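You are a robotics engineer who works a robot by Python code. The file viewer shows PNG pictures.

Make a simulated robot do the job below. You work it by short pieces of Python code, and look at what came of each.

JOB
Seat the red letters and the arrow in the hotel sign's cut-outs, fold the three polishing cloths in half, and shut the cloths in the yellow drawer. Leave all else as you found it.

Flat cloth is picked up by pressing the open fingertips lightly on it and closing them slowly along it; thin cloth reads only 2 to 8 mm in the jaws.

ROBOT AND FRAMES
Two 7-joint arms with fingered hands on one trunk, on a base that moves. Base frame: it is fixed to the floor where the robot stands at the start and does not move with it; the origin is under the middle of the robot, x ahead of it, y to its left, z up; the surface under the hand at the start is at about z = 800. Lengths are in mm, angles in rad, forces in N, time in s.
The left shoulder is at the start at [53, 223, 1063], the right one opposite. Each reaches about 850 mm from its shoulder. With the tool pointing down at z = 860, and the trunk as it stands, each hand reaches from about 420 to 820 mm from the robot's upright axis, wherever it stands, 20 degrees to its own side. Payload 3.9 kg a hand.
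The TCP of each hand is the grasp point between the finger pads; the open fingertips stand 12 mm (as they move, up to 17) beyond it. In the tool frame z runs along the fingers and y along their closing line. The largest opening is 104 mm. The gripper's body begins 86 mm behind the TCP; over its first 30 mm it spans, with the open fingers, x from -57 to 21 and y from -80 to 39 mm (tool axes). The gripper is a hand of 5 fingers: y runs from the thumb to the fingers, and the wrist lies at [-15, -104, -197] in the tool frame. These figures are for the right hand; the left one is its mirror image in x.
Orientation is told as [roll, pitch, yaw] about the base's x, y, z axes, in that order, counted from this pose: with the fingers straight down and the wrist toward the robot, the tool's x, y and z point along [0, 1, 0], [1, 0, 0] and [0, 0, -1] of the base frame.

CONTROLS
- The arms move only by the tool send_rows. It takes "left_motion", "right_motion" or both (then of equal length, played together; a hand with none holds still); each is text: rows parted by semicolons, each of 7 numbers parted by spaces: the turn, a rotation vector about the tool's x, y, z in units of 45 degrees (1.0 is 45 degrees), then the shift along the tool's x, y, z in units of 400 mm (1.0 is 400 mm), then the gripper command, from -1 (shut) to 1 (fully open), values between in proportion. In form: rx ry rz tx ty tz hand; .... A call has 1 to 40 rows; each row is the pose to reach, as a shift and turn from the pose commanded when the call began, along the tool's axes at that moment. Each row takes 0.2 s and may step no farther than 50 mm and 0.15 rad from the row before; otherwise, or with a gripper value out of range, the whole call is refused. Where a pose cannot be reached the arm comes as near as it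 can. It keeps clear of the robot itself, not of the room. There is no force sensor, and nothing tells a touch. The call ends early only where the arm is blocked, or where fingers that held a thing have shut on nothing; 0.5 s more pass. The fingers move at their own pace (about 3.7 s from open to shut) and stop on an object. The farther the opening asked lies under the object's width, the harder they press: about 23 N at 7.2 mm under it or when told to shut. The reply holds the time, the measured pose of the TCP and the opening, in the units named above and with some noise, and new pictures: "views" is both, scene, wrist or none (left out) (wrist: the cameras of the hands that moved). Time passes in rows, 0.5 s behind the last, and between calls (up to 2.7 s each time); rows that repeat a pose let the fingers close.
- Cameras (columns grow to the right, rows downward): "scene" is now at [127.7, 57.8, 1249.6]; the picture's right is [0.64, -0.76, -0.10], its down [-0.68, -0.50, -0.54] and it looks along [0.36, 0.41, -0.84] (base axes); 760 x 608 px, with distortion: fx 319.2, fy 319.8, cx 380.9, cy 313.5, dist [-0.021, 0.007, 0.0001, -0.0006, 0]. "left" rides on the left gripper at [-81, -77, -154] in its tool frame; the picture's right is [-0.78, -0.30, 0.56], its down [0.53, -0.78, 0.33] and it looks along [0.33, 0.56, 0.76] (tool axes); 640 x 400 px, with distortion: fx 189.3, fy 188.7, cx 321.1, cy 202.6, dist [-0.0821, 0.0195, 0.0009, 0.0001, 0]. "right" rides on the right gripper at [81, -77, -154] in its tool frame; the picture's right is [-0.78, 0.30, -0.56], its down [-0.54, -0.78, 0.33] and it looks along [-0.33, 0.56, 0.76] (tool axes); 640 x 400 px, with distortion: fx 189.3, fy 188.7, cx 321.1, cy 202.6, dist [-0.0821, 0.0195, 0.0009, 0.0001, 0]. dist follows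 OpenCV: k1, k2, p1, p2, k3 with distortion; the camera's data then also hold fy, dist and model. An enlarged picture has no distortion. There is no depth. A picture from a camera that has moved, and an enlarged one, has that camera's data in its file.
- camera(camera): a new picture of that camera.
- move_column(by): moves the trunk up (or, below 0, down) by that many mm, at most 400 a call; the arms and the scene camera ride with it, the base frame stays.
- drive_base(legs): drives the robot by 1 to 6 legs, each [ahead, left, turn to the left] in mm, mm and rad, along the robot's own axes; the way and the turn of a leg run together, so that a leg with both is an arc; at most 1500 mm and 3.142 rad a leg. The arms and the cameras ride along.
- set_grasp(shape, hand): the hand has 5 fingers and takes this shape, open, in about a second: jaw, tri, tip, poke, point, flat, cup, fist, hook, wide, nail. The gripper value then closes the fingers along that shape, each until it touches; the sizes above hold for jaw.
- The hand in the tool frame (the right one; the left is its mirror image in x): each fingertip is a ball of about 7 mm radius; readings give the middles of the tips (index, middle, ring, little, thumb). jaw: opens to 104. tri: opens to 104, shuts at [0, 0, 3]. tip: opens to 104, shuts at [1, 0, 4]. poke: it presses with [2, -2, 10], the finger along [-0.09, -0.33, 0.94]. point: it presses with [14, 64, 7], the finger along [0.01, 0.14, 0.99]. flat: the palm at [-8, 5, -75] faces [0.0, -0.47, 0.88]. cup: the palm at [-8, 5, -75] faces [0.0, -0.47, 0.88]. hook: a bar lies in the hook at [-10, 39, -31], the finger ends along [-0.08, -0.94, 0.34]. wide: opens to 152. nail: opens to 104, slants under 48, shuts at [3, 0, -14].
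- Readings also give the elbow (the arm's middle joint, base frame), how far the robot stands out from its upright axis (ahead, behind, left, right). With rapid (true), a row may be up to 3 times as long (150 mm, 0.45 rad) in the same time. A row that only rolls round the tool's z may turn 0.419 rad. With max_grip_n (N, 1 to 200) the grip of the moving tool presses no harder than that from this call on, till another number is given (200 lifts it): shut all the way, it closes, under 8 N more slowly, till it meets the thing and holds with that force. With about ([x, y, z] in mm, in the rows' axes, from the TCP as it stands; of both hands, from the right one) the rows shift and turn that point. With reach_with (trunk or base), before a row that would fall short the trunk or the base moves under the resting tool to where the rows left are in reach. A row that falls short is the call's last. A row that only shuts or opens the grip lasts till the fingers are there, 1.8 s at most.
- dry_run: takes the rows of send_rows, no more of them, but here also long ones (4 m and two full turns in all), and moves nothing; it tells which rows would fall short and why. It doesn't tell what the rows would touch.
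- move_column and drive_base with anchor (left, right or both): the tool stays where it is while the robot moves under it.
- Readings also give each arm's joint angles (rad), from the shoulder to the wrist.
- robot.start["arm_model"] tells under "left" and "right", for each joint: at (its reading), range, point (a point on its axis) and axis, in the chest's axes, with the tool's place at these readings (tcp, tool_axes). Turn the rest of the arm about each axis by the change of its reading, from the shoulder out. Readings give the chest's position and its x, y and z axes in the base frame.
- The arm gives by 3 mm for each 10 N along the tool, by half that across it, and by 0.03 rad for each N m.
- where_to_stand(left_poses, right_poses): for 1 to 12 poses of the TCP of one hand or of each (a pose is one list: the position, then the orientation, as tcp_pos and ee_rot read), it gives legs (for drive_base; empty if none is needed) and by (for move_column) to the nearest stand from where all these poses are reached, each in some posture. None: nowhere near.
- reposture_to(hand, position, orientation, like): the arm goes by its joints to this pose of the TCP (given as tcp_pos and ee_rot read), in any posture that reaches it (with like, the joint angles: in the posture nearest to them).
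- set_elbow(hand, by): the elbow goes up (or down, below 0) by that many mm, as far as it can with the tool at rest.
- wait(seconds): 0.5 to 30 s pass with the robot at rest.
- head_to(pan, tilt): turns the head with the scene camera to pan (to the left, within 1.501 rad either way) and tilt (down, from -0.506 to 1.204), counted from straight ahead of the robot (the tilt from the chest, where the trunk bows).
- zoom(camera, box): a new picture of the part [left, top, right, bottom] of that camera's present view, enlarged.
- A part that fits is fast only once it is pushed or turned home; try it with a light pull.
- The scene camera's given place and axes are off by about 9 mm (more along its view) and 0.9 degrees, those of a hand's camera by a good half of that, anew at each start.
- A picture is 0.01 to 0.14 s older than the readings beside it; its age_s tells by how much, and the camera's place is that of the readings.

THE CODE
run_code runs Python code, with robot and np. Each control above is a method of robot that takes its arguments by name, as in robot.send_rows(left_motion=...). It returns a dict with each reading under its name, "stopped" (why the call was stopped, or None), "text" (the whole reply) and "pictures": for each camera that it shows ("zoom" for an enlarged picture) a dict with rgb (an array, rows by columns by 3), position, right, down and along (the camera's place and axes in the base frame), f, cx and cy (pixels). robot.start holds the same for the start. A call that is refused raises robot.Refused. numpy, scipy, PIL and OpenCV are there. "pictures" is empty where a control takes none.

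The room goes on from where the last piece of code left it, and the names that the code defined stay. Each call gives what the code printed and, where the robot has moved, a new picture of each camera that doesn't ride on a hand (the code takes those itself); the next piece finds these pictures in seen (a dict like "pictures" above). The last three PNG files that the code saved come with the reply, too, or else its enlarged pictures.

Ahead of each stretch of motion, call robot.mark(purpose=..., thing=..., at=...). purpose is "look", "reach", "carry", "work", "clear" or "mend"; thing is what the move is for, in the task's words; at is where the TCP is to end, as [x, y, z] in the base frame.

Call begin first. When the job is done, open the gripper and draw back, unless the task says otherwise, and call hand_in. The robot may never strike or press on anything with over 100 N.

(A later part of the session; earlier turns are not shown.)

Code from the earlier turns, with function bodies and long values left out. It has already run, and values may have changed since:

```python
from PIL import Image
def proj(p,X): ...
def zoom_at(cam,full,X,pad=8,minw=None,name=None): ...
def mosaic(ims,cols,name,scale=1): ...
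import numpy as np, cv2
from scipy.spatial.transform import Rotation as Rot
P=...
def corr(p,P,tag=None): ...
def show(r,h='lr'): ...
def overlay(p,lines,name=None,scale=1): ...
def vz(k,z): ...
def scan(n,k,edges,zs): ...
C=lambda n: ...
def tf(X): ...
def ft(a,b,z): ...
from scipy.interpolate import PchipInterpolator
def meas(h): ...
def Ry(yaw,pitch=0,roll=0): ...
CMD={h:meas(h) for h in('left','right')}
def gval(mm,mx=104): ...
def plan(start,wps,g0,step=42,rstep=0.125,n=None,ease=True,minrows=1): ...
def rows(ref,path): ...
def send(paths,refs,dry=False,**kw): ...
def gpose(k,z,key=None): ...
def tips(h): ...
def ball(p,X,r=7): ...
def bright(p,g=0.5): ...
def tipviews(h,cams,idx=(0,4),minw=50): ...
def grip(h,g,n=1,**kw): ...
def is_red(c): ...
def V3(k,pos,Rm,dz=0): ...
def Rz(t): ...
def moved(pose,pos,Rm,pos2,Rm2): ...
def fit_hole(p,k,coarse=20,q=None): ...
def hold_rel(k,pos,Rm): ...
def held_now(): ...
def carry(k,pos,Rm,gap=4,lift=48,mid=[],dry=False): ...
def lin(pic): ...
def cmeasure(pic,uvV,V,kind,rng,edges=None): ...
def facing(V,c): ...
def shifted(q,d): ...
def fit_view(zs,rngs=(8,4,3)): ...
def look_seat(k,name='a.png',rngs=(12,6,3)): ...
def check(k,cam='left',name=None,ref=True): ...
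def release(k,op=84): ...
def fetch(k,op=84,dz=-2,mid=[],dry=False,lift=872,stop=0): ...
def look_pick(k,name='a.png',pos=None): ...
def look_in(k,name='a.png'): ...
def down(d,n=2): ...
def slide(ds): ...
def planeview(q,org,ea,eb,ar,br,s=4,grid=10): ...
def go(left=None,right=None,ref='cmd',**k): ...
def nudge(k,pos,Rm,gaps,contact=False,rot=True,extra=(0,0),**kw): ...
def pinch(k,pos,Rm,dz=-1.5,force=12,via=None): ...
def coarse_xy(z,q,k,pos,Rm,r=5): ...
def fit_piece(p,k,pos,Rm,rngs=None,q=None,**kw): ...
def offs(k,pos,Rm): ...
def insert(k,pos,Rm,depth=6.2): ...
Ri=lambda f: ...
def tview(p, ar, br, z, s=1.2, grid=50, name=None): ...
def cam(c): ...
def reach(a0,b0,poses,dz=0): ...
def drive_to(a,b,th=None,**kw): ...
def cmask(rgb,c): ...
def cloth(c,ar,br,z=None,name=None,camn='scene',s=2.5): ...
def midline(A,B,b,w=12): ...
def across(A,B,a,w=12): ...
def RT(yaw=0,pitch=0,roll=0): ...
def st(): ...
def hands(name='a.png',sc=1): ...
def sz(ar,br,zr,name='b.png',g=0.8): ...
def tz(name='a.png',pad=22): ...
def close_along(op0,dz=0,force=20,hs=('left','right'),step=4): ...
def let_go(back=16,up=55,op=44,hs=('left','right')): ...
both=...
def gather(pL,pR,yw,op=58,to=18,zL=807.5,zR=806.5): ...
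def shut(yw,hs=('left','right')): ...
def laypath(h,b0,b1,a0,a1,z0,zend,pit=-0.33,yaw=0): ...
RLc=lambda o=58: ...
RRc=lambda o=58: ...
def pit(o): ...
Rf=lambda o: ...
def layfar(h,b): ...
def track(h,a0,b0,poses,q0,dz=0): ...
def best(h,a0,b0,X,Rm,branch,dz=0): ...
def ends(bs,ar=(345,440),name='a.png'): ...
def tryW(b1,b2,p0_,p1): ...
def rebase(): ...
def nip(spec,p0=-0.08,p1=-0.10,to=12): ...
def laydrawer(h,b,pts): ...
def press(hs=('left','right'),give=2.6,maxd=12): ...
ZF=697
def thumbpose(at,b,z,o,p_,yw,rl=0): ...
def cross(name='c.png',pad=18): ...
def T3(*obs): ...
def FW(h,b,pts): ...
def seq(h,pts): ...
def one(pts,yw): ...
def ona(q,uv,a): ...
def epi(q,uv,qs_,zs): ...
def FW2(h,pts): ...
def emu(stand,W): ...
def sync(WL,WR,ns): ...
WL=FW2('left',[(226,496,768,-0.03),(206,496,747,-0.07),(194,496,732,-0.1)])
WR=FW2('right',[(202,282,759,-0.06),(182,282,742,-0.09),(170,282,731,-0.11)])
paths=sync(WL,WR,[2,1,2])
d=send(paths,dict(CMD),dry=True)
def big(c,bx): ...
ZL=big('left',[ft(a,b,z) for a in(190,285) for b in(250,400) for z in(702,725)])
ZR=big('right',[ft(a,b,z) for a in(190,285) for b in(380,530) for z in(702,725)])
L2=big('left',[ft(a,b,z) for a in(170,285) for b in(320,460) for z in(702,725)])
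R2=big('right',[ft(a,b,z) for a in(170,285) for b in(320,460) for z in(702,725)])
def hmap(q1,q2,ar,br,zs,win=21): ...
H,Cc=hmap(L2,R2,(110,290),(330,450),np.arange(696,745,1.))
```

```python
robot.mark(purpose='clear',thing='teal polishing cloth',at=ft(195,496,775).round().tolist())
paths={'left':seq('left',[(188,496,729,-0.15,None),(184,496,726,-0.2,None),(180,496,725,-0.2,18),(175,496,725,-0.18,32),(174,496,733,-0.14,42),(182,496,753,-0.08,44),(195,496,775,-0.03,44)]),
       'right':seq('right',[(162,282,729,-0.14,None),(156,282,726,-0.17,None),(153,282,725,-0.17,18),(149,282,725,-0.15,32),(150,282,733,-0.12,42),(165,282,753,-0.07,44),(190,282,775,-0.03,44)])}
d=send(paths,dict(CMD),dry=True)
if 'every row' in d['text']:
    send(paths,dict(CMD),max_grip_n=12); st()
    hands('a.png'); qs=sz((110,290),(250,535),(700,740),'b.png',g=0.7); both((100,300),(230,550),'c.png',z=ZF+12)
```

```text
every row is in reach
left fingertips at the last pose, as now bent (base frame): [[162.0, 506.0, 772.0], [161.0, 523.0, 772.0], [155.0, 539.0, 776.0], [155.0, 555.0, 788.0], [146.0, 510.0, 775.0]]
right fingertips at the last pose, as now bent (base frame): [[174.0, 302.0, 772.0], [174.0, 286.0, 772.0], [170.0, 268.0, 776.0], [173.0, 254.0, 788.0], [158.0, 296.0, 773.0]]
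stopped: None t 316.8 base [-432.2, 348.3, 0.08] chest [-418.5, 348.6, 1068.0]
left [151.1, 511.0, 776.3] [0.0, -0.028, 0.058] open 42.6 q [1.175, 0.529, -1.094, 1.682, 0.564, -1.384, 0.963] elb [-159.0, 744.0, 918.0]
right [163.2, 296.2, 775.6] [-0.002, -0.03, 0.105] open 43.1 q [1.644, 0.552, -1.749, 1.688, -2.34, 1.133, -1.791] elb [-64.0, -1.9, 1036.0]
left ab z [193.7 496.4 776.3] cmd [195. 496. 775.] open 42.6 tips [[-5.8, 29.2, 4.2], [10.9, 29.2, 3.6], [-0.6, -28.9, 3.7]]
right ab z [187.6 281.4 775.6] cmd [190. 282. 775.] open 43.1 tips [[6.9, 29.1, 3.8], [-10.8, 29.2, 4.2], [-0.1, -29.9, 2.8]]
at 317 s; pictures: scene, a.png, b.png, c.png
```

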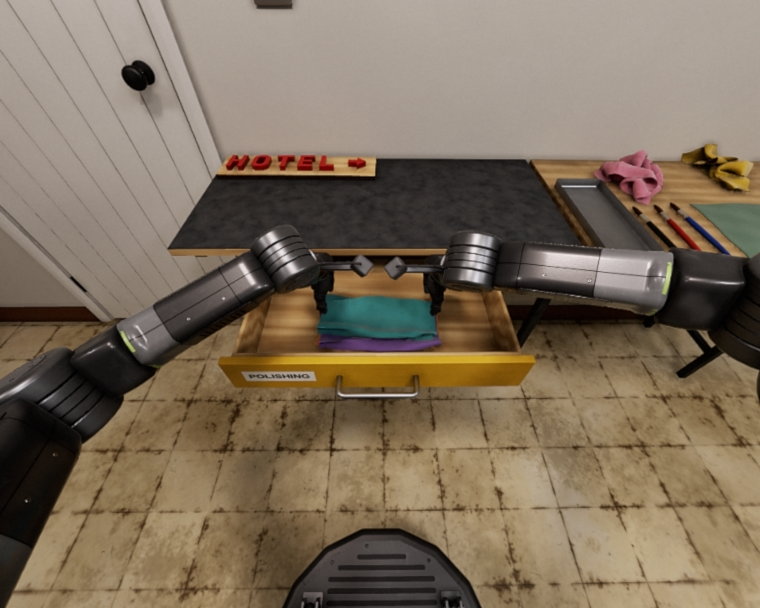

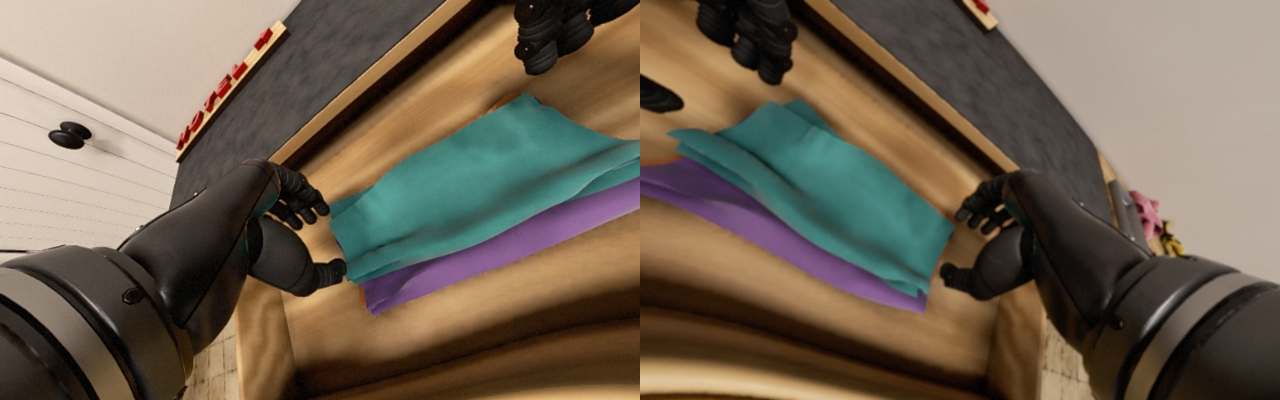

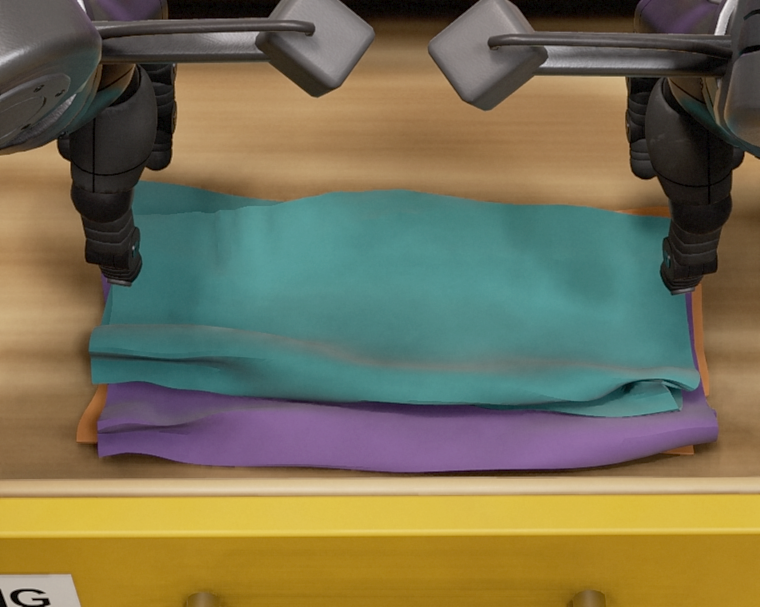

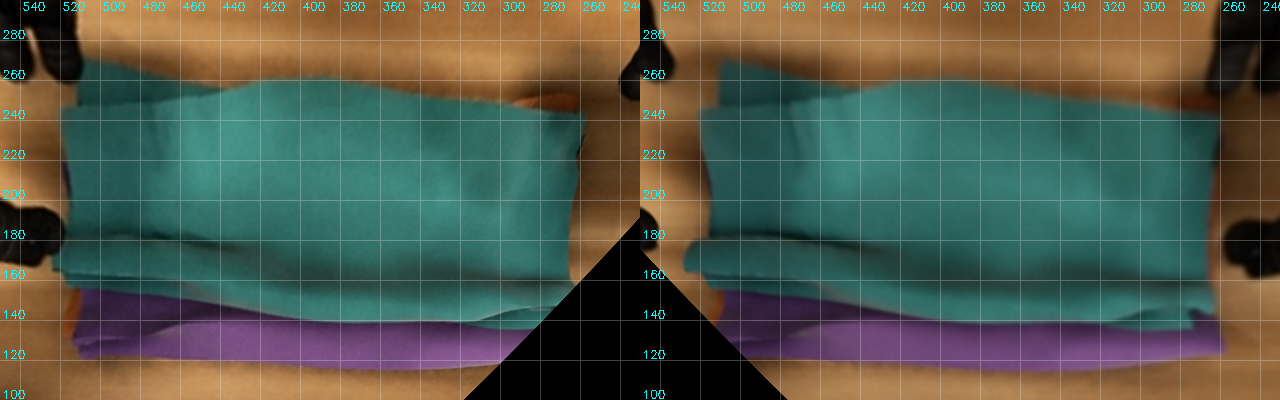

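```python
q=corr(zoom_at('scene',cam('scene'),[ft(a,b,731) for a in(-20,70) for b in(300,480)],pad=2),P)
ims=[tview(q,(-30,80),(300,480),731,3.5,10)]
for c in('left','right'): ims.append(tview(corr(cam(c),P),(-30,80),(300,480),731,3.5,10))
mosaic(ims,2,'a.png'); Image.fromarray(q['rgb']).save('b.png')
Rh=RT(0,-0.65)
WL=[(ft(178,486,815),RT(-0.03,-0.12),gval(36)),(ft(95,442,828),RT(-0.01,-0.45),gval(32)),(ft(8,396,815),Rh,gval(32)),(ft(-18,387,772),Rh,gval(32))]
WR=[(ft(180,268,820),RT(0.03,-0.05),gval(50)),(ft(140,210,862),RT(0.03,-0.1),gval(60)),(ft(90,160,885),RT(0.03,-0.15),gval(70))]
d=go(WL,WR,dry=True)
```

```text
every row is in reach
left fingertips at the last pose, as now bent (base frame): [[-25.0, 381.0, 788.0], [-27.0, 398.0, 788.0], [-31.0, 413.0, 791.0], [-37.0, 429.0, 802.0], [-73.0, 382.0, 753.0]]
right fingertips at the last pose, as now bent (base frame): [[102.0, 176.0, 886.0], [104.0, 159.0, 886.0], [106.0, 142.0, 891.0], [108.0, 128.0, 903.0], [45.0, 164.0, 879.0]]
at 317 s; pictures: scene, a.png, b.png
```

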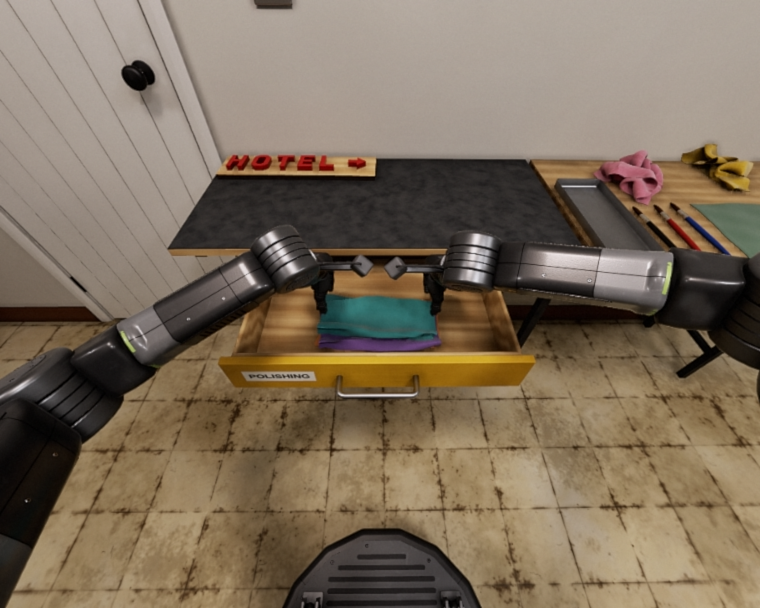

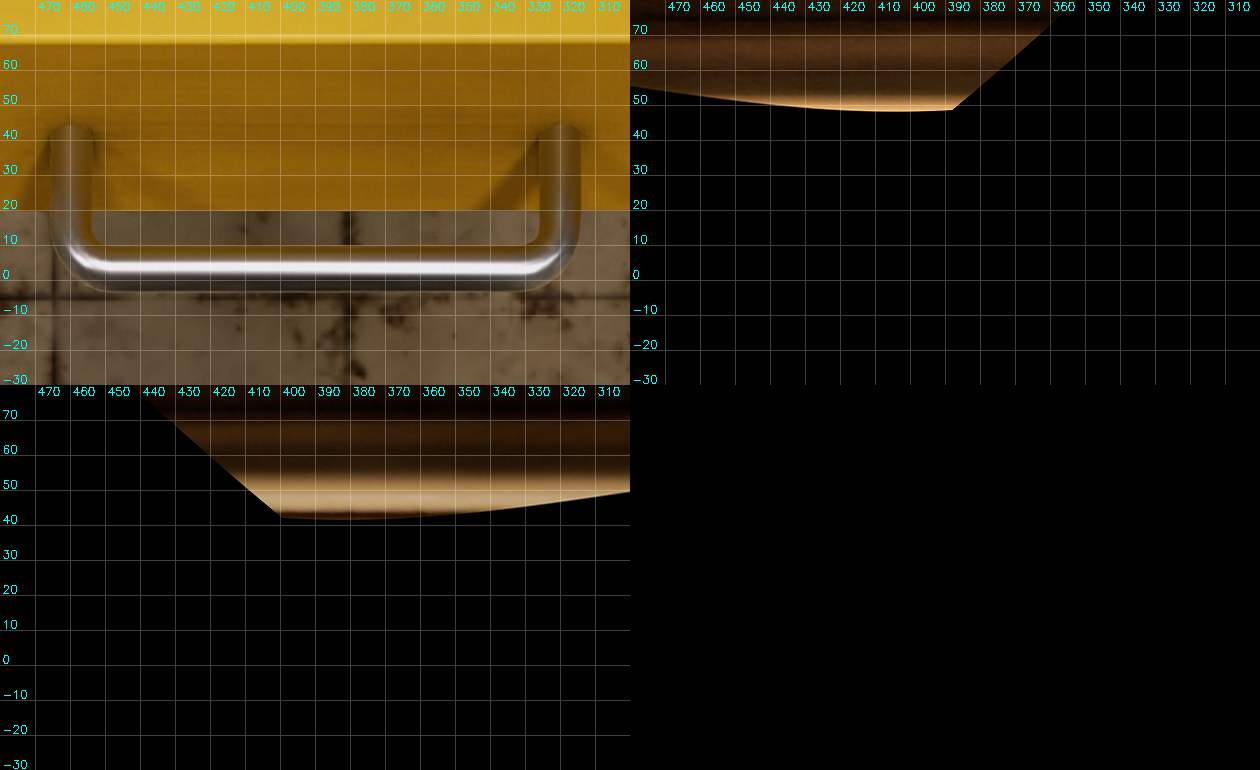

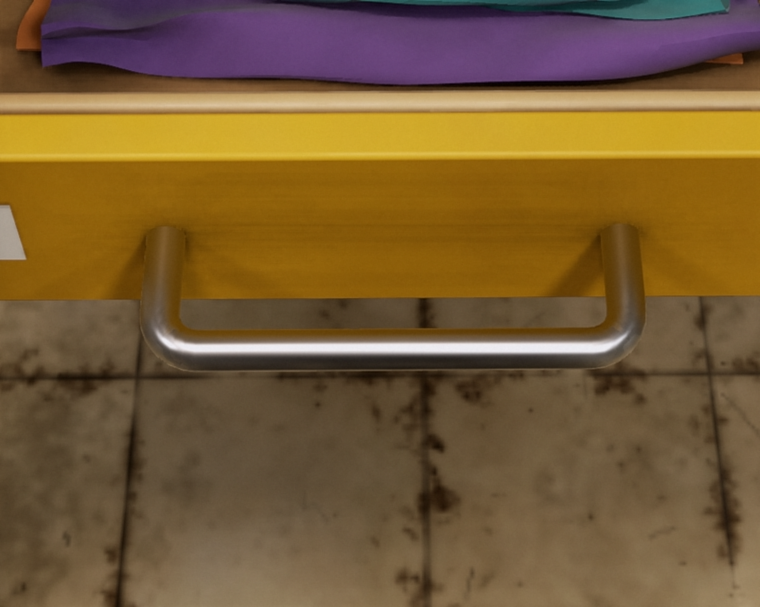

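```python
robot.mark(purpose='reach',thing='yellow drawer',at=ft(7,385,726).round().tolist())
go(WL,WR); st()
zl=corr(zoom_at('left',cam('left'),np.r_[tips('left')[[0,1,4]],[ft(3.5,340,731),ft(3.5,440,731),ft(42,390,774)]],pad=10),P)
im=bright(zl,0.8)['rgb'].copy()
for b in range(340,441,10): p=proj(zl,ft(3.5,b,731)).astype(int); cv2.circle(im,(int(p[0]),int(p[1])),2,(255,0,0),-1)
Image.fromarray(im).save('a.png'); qs=sz((110,290),(250,535),(700,740),'b.png',g=0.7)
```

```text
stopped: None t 319.8 base [-432.2, 348.3, 0.08] chest [-420.1, 347.2, 1067.7]
left [-51.2, 384.1, 773.6] [-0.002, -0.647, 0.087] open 33.6 q [0.677, 0.335, -1.515, 2.251, -0.773, -1.791, 1.297] elb [-248.0, 675.0, 789.0]
right [73.8, 166.7, 885.9] [-0.004, -0.147, 0.105] open 68.9 q [1.836, 1.096, -1.682, 2.257, -2.292, 1.237, -1.862] elb [-175.0, -139.0, 1079.0]
left ab z [-18.6 387.1 773.6] cmd [-18. 387. 772.] open 33.6 tips [[-6.0, 23.0, 4.2], [11.0, 23.5, 3.5], [0.3, -24.2, 3.1]]
right ab z [ 87.6 159.9 885.9] cmd [ 90. 160. 885.] open 68.9 tips [[6.3, 42.5, 4.1], [-10.6, 43.0, 4.5], [0.0, -42.5, 2.9]]
at 320 s; pictures: scene, a.png, b.png
```

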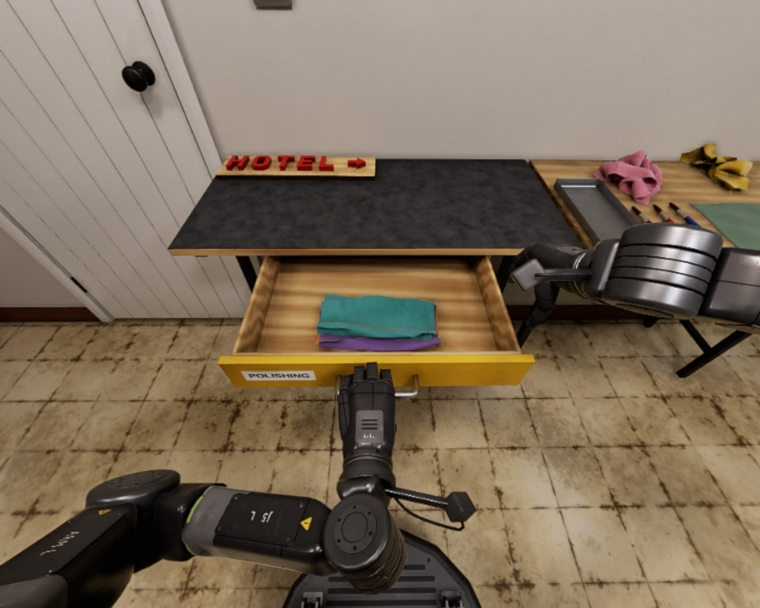

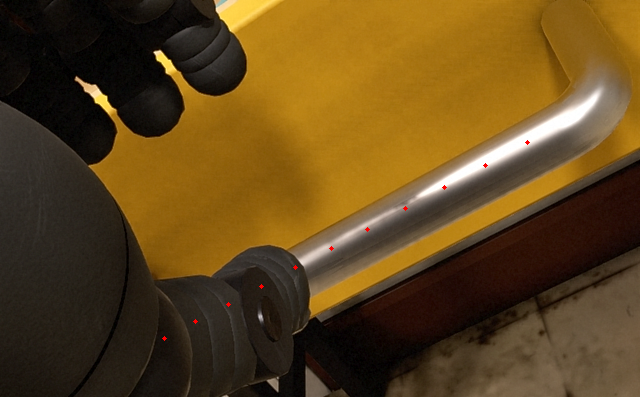

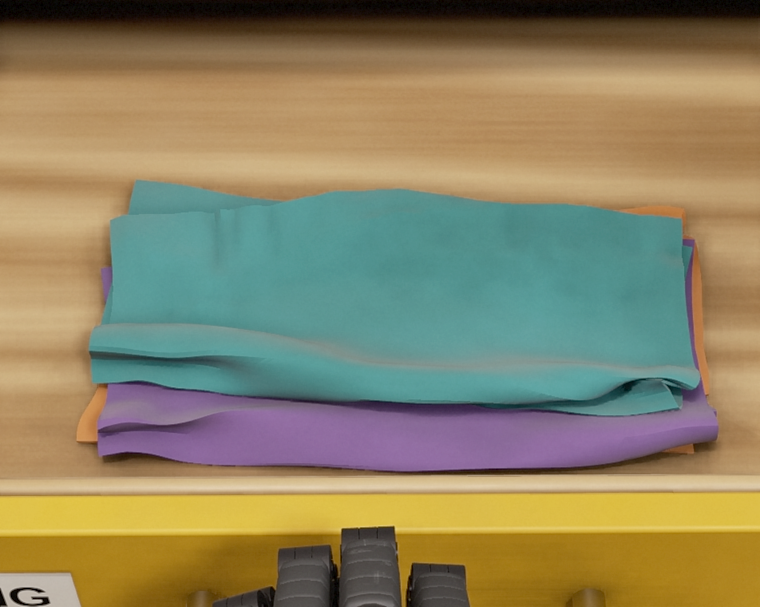

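```python
pre=[(ft(-8,386,753),Rh,gval(32)),(ft(1,385,736),Rh,gval(32)),(ft(6.5,385,726),Rh,gval(32)),(ft(6.5,385,726),Rh,-1)]
r=send({'left':pre},dict(CMD),max_grip_n=25); st()
if not r['stopped']:
    robot.mark(purpose='work',thing='yellow drawer',at=ft(292,385,726).round().tolist())
    A=np.r_[14,28,np.linspace(50,250,9),268,280,286]
    push=[(ft(a,385,726),RT(0,-0.65-0.09*a/286),-1) for a in A]
    d=send({'left':push},dict(CMD),dry=True)
    if 'every row' in d['text']:
        r=send({'left':push},dict(CMD)); st(); print(tf(meas('left')[0])-tf(CMD['left'][0]))
        qs=sz((270,340),(110,680),(690,800),'b.png',g=0.7); Image.fromarray(bright(cam('left'),0.8)['rgb']).save('a.png')
```

```text
stopped: None t 322.9 base [-432.1, 348.3, 0.08] chest [-419.3, 347.3, 1067.8]
left [-25.3, 385.4, 725.2] [0.012, -0.646, 0.079] open 2.8 q [0.67, 0.363, -1.52, 2.089, -0.759, -1.658, 1.422] elb [-252.0, 684.0, 791.0]
left ab z [  7.3 386.2 725.2] cmd [  6.5 385.  726. ] open 2.8 tips [[-9.1, 6.3, 2.7], [9.6, 5.4, 4.1], [-1.5, -8.1, 1.5]]
right ab z [ 88.  159.9 885.8] cmd [ 90. 160. 885.] open 68.9 tips [[6.3, 42.5, 4.1], [-10.6, 43.0, 4.5], [0.0, -42.5, 2.9]]
every row is in reach
left fingertips at the last pose, as now bent (base frame): [[259.0, 401.0, 729.0], [258.0, 420.0, 728.0], [255.0, 437.0, 734.0], [244.0, 451.0, 740.0], [246.0, 408.0, 719.0]]
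stopped: None t 326.1 base [-432.2, 348.3, 0.08] chest [-420.0, 346.8, 1068.2]
left [244.7, 406.9, 719.3] [0.005, -0.73, 0.082] open 3.6 q [1.007, 0.187, -1.319, 1.244, -0.552, -1.007, 1.613] elb [-155.0, 635.0, 853.0]
left ab z [278.2 384.8 719.3] cmd [286. 385. 726.] open 3.6 tips [[-5.0, 0.4, 1.2], [10.0, -1.0, 0.0], [1.2, -9.8, 1.1]]
right ab z [ 87.6 159.8 885.8] cmd [ 90. 160. 885.] open 68.9 tips [[6.3, 42.5, 4.1], [-10.6, 43.0, 4.5], [0.0, -42.5, 2.9]]
[-7.83 -0.2  -6.7 ]
at 326 s; pictures: scene, b.png, a.png
```

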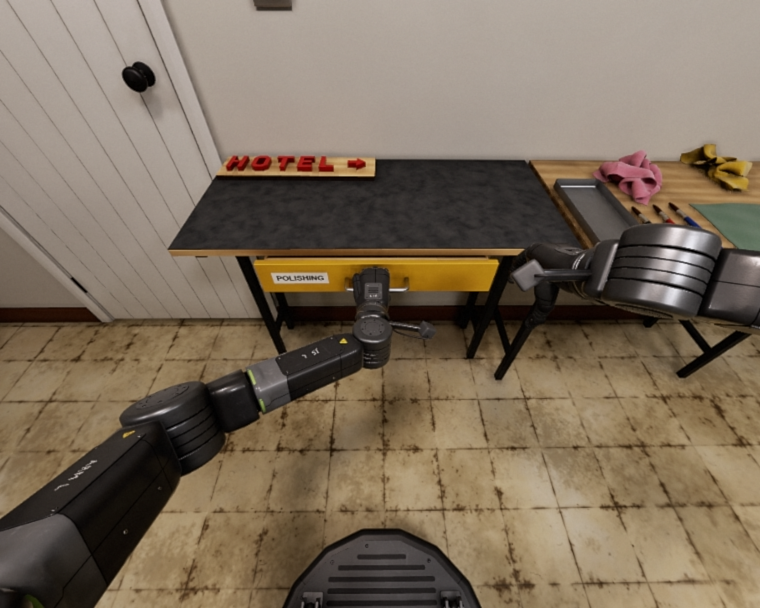

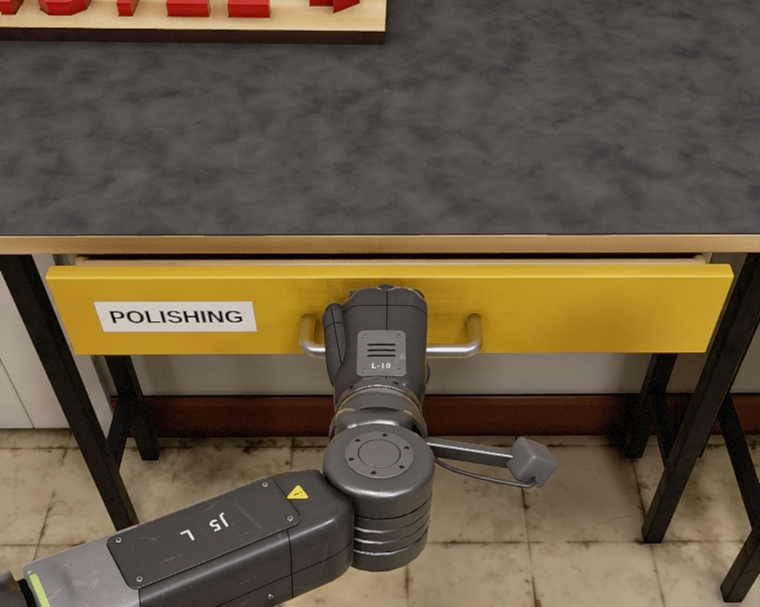

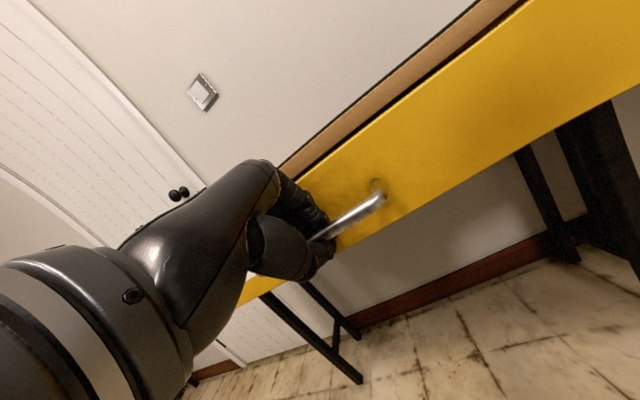

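```python
def drawer_view(name='a.png'):
    q=corr(zoom_at('scene',cam('scene'),[ft(a,b,731) for a in(240,350) for b in(300,480)],pad=2),P)
    ql=corr(zoom_at('left',cam('left'),[ft(a,b,731) for a in(255,330) for b in(305,380)],pad=2),P)
    mosaic([tview(q,(230,340),(300,480),731,3.5,10),tview(ql,(230,340),(300,480),731,3.5,10)],2,name); return q,ql
q,ql=drawer_view(); tz('b.png',pad=40)
Rm=meas('left')[1]; print('tips',[tf(x).round(1).tolist() for x in tips('left')])
```

```text
tips [[279.3, 379.8, 718.7], [277.4, 394.8, 718.7], [282.6, 411.9, 723.7], [272.6, 426.6, 730.6], [271.6, 386.0, 711.9]]
at 326 s; pictures: a.png, b.png
```

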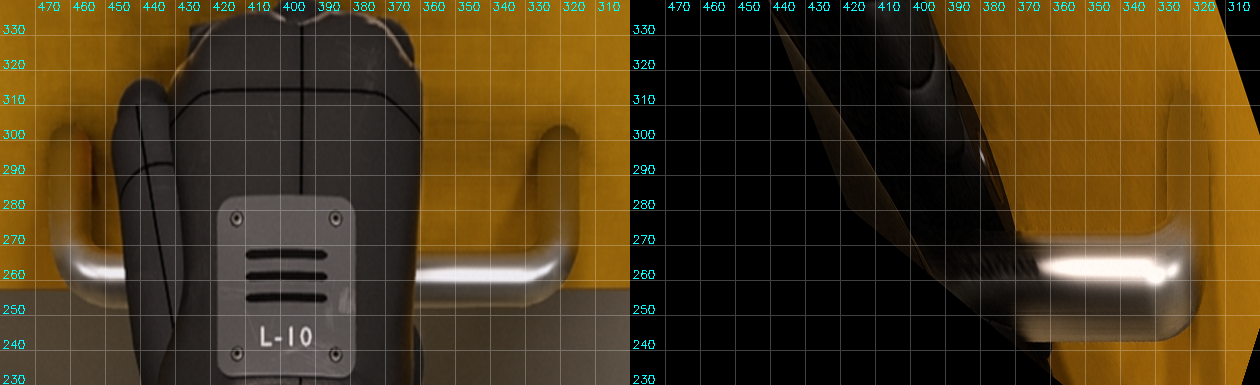

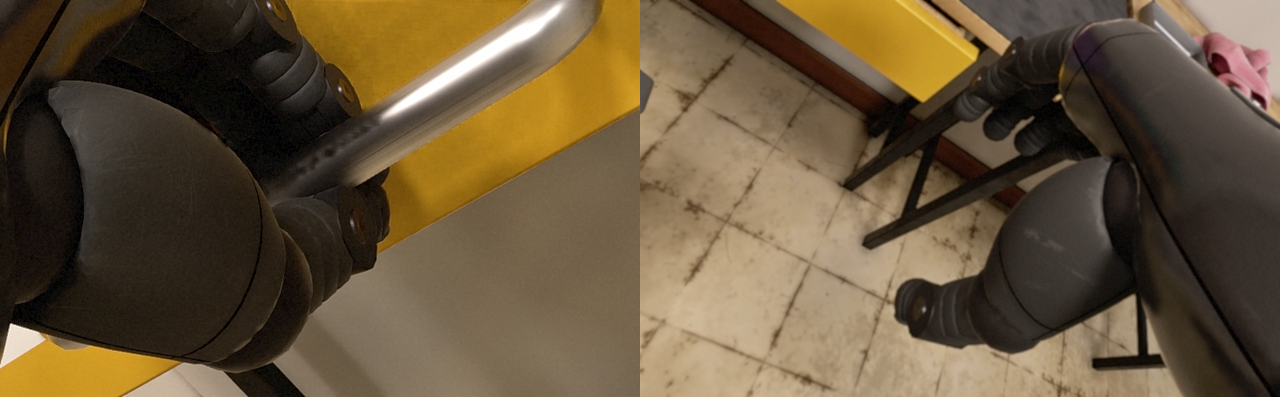

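```python
push=[(ft(a,385,z),RT(0,p_),-1) for a,z,p_ in((294,725,-0.79),(302,724.5,-0.84),(309,724.5,-0.88),(314,724.5,-0.9),(317,724.5,-0.9))]
d=send({'left':push},dict(CMD),dry=True)
if 'every row' in d['text']:
    r=send({'left':push},dict(CMD)); st(); print(tf(meas('left')[0])-tf(CMD['left'][0]))
    q,ql=drawer_view(); qs=sz((270,340),(110,680),(690,800),'b.png',g=0.7)
    z=zoom_at('right',cam('right'),[ft(a,b,zz) for a in(240,330) for b in(340,430) for zz in(700,810)],pad=4); Image.fromarray(bright(z,0.7)['rgb']).save('c.png')
```

```text
every row is in reach
left fingertips at the last pose, as now bent (base frame): [[284.0, 407.0, 725.0], [281.0, 422.0, 725.0], [283.0, 439.0, 731.0], [271.0, 453.0, 735.0], [278.0, 413.0, 718.0]]
stopped: None t 327.6 base [-432.2, 348.3, 0.08] chest [-420.0, 347.1, 1068.2]
left [275.7, 411.1, 717.5] [0.007, -0.902, 0.08] open 1.4 q [1.007, 0.108, -1.347, 1.005, -0.852, -0.937, 1.887] elb [-151.0, 610.0, 851.0]
left ab z [309.4 386.4 717.5] cmd [317.  385.  724.5] open 1.4 tips [[-6.1, 0.4, 1.3], [9.7, -3.3, 0.3], [-0.3, -7.7, 1.3]]
right ab z [ 87.6 159.9 885.9] cmd [ 90. 160. 885.] open 68.9 tips [[6.3, 42.5, 4.1], [-10.6, 43.0, 4.5], [0.0, -42.5, 2.9]]
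[-7.59  1.36 -7.  ]
at 328 s; pictures: scene, a.png, b.png, c.png
```

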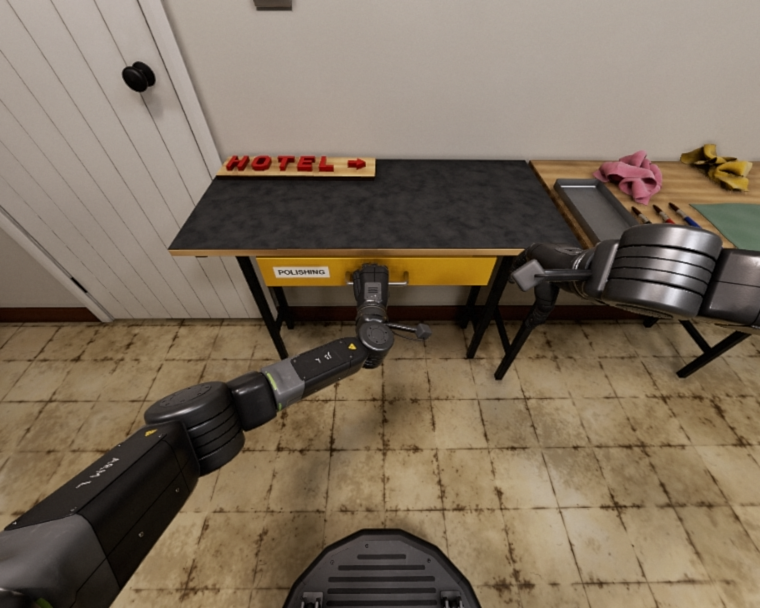

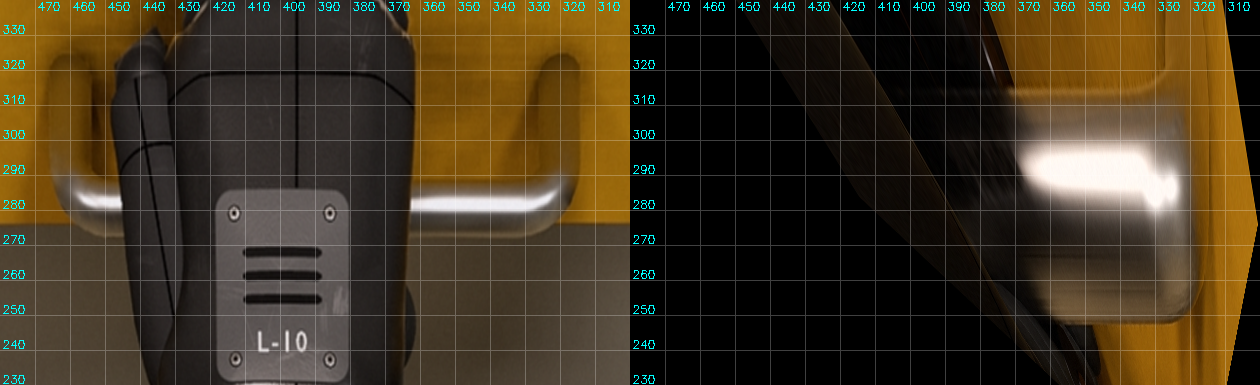

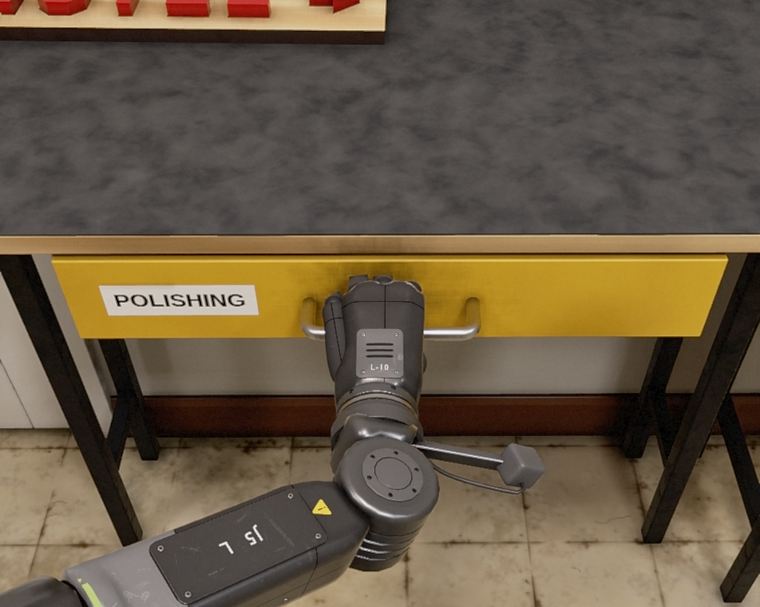

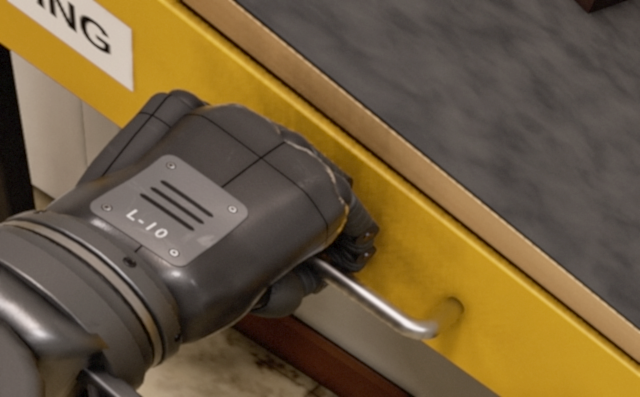

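```python
push=[(ft(a,385,z),RT(0,-0.9),-1) for a,z in((322,723.5),(326,722.5),(329,722))]
r=send({'left':push},dict(CMD)); st(); print(tf(meas('left')[0])-tf(CMD['left'][0]))
q,ql=drawer_view(); qs=sz((270,340),(110,680),(690,800),'b.png',g=0.7)
z=zoom_at('right',cam('right'),[ft(a,b,zz) for a in(280,345) for b in(110,200) for zz in(690,800)],pad=4); Image.fromarray(bright(z,0.7)['rgb']).save('c.png')
```

```text
stopped: None t 328.6 base [-432.4, 348.3, 0.08] chest [-422.1, 347.1, 1068.3]
left [284.4, 411.5, 717.7] [0.009, -0.909, 0.08] open 0.0 q [1.021, 0.08, -1.346, 0.935, -0.873, -0.908, 1.922] elb [-148.0, 601.0, 855.0]
left ab z [318.1 386.  717.7] cmd [329. 385. 722.] open 0.0 tips [[-2.7, -0.2, 0.8], [9.7, -3.3, 0.3], [1.2, -7.9, 1.6]]
right ab z [ 86.2 160.3 886.5] cmd [ 90. 160. 885.] open 68.9 tips [[6.3, 42.5, 4.1], [-10.6, 43.0, 4.5], [0.0, -42.5, 2.9]]
[-10.88   1.03  -4.3 ]
at 329 s; pictures: scene, a.png, b.png, c.png
```

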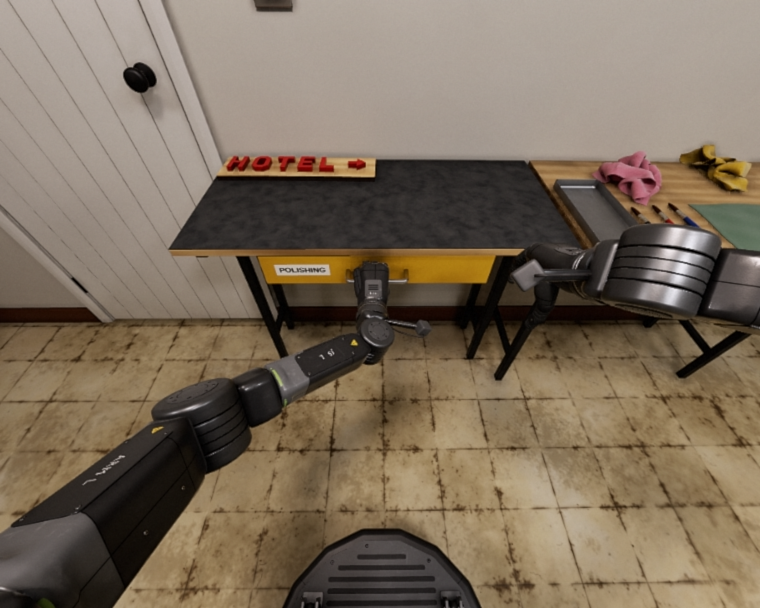

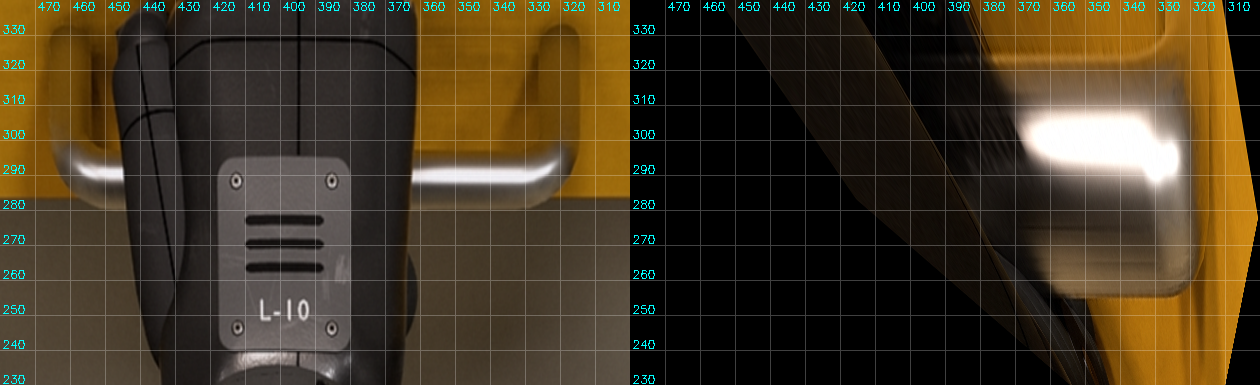

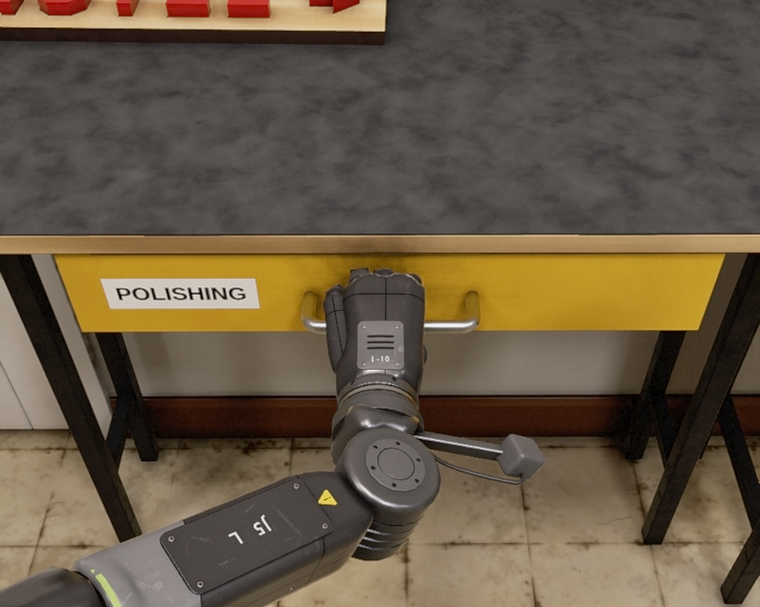

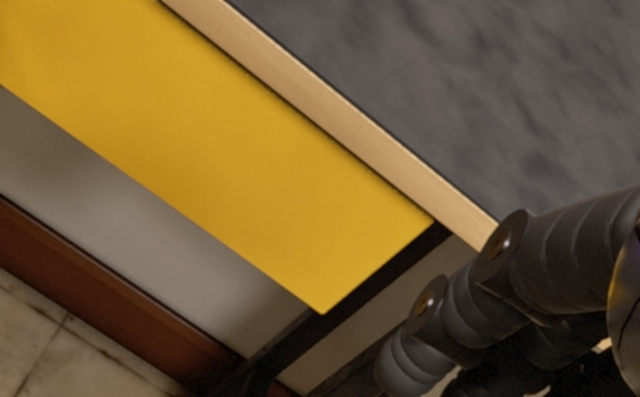

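```python
robot.mark(purpose='clear',thing='yellow drawer',at=ft(150,430,830).round().tolist())
Rr=RT(0,-0.9)
rel=[(ft(a,385.5,z),Rr,gval(34)) for a,z in((318,718),(313,718),(308,720),(303,722),(299.5,723.5))]
r=send({'left':rel},dict(CMD)); st(); print(tf(meas('left')[0])-tf(CMD['left'][0]))
q,ql=drawer_view(); z=zoom_at('left',cam('left'),tips('left')[[0,1,4]],pad=35); Image.fromarray(bright(z,0.7)['rgb']).save('b.png')
```

```text
stopped: None t 330.0 base [-432.2, 348.3, 0.08] chest [-419.5, 347.0, 1068.0]
left [263.9, 410.2, 722.4] [0.005, -0.901, 0.082] open 40.9 q [0.998, 0.141, -1.354, 1.094, -0.824, -0.977, 1.845] elb [-155.0, 621.0, 849.0]
left ab z [297.6 386.5 722.4] cmd [299.5 385.5 723.5] open 40.9 tips [[-6.8, 29.1, 4.0], [11.1, 30.8, 3.8], [-0.3, -25.8, 2.4]]
right ab z [ 87.7 159.9 885.7] cmd [ 90. 160. 885.] open 68.9 tips [[6.3, 42.5, 4.1], [-10.6, 43.0, 4.5], [0.0, -42.5, 2.9]]
[-1.92  0.96 -1.1 ]
at 330 s; pictures: scene, a.png, b.png
```

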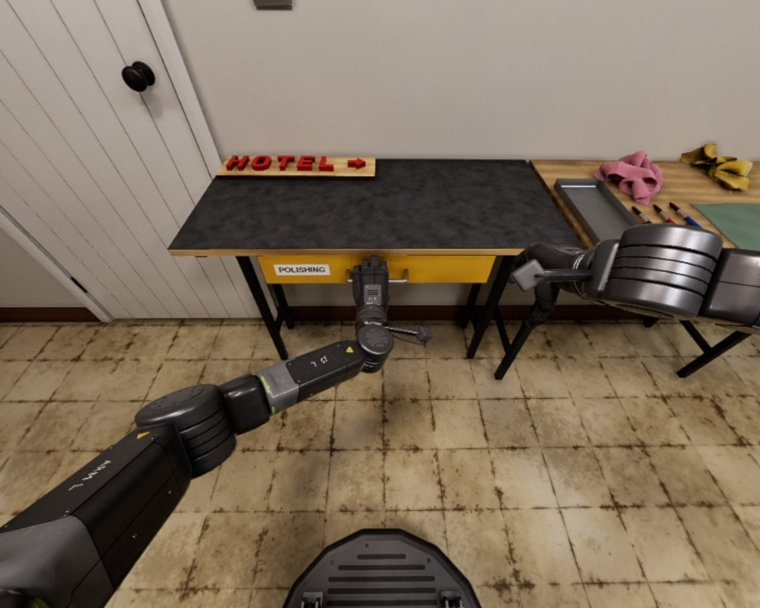

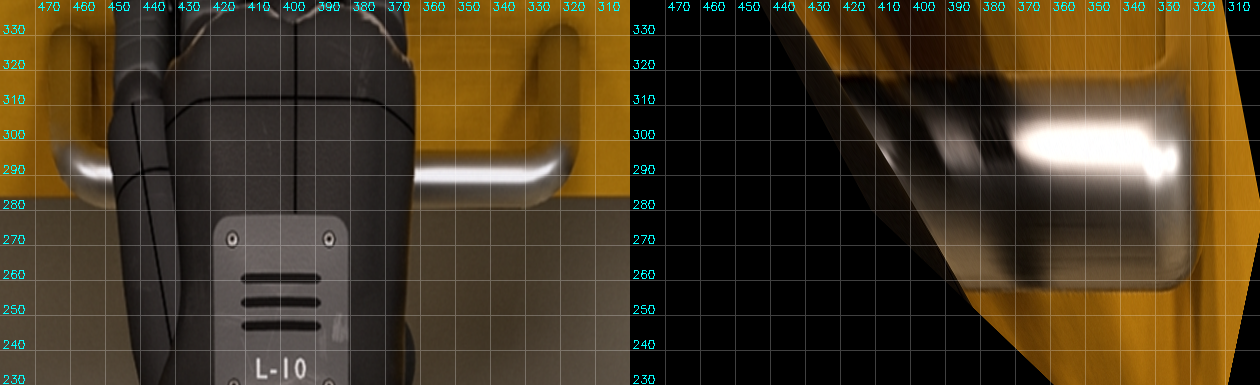

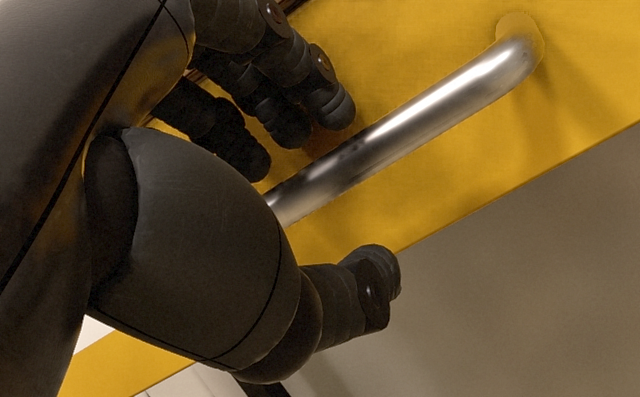

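```python
WL=[(ft(281,386,738),Rr,gval(36)),(ft(245,392,766),RT(0,-0.85),gval(55)),(ft(170,470,820),RT(-0.02,-0.6),1),(ft(110,560,850),RT(-0.03,-0.4),1)]
WR=[(CMD['right'][0],CMD['right'][1],1)]
d=go(WL,WR,dry=True,step=34)
if 'every row' in d['text']:
    go(WL,WR,step=34); st()
    qs=sz((270,340),(110,680),(690,800),'b.png',g=0.7); q2=sz((610,760),(390,880),(800,840),'a.png',g=0.8)
    q=corr(zoom_at('scene',cam('scene'),[ft(a,b,731) for a in(240,350) for b in(300,480)],pad=2),P); tview(q,(230,340),(300,480),731,3.5,10,name='c.png')
```

```text
every row is in reach
left fingertips at the last pose, as now bent (base frame): [[87.0, 563.0, 857.0], [89.0, 581.0, 859.0], [82.0, 596.0, 861.0], [78.0, 612.0, 872.0], [38.0, 567.0, 838.0]]
right fingertips at the last pose, as now bent (base frame): [[115.0, 177.0, 888.0], [117.0, 160.0, 888.0], [119.0, 144.0, 893.0], [120.0, 129.0, 906.0], [32.0, 162.0, 877.0]]
stopped: None t 333.2 base [-432.2, 348.3, 0.08] chest [-419.8, 348.2, 1067.7]
left [61.4, 568.0, 851.3] [-0.002, -0.401, 0.061] open 98.0 q [1.04, 0.923, -1.061, 2.302, 0.258, -1.381, 1.21] elb [-250.0, 837.1, 936.0]
right [73.9, 167.4, 886.0] [-0.005, -0.147, 0.105] open 101.1 q [1.836, 1.098, -1.682, 2.257, -2.292, 1.237, -1.861] elb [-175.0, -139.0, 1079.0]
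left ab z [109.1 560.8 851.3] cmd [110. 560. 850.] open 98.0 tips [[-6.6, 57.3, 2.4], [10.9, 59.3, 3.7], [-0.4, -60.1, 2.5]]
right ab z [ 87.8 160.6 886. ] cmd [ 90. 160. 885.] open 101.1 tips [[5.5, 58.1, 2.1], [-10.2, 59.2, 3.6], [-0.2, -59.6, 2.3]]
at 334 s; pictures: scene, b.png, a.png, c.png
```

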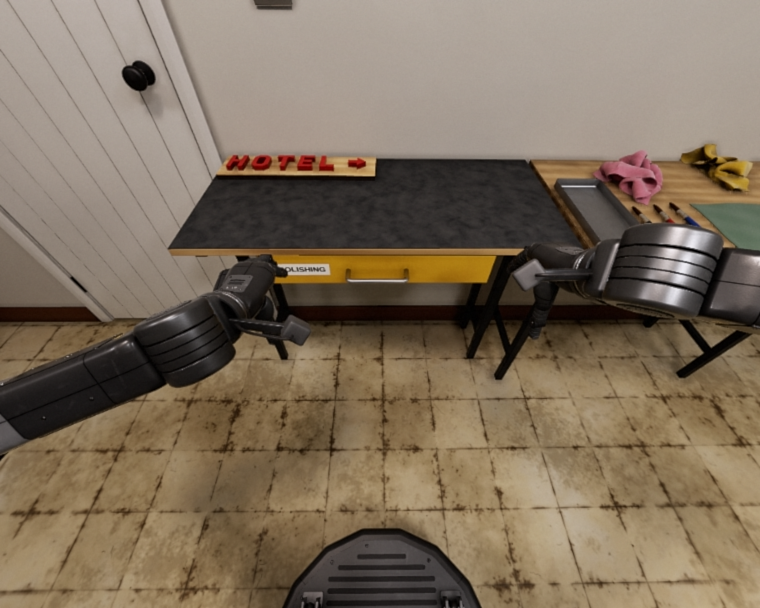

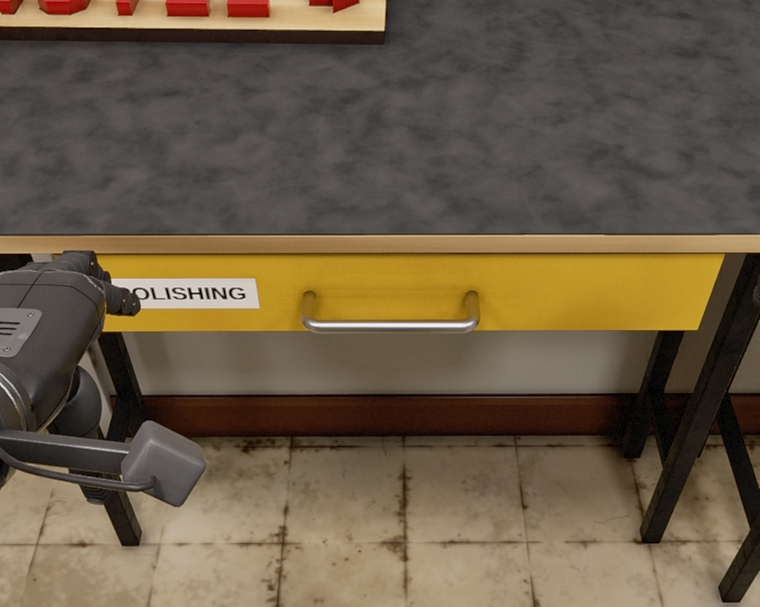

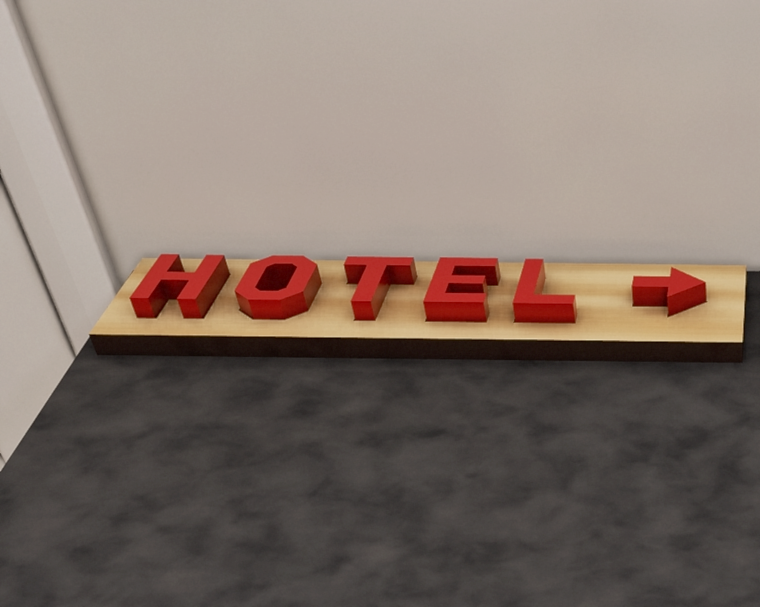

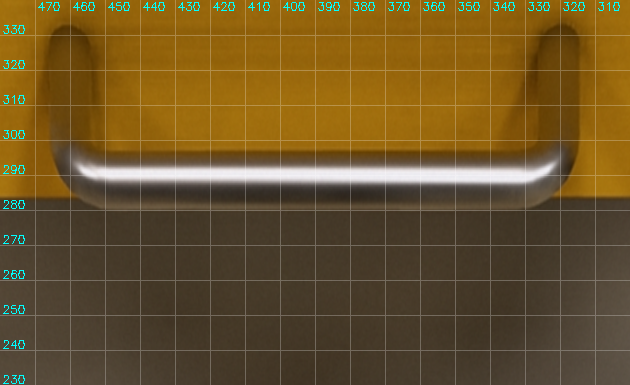

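Request:
hand_in()

```text
Handed in.
```

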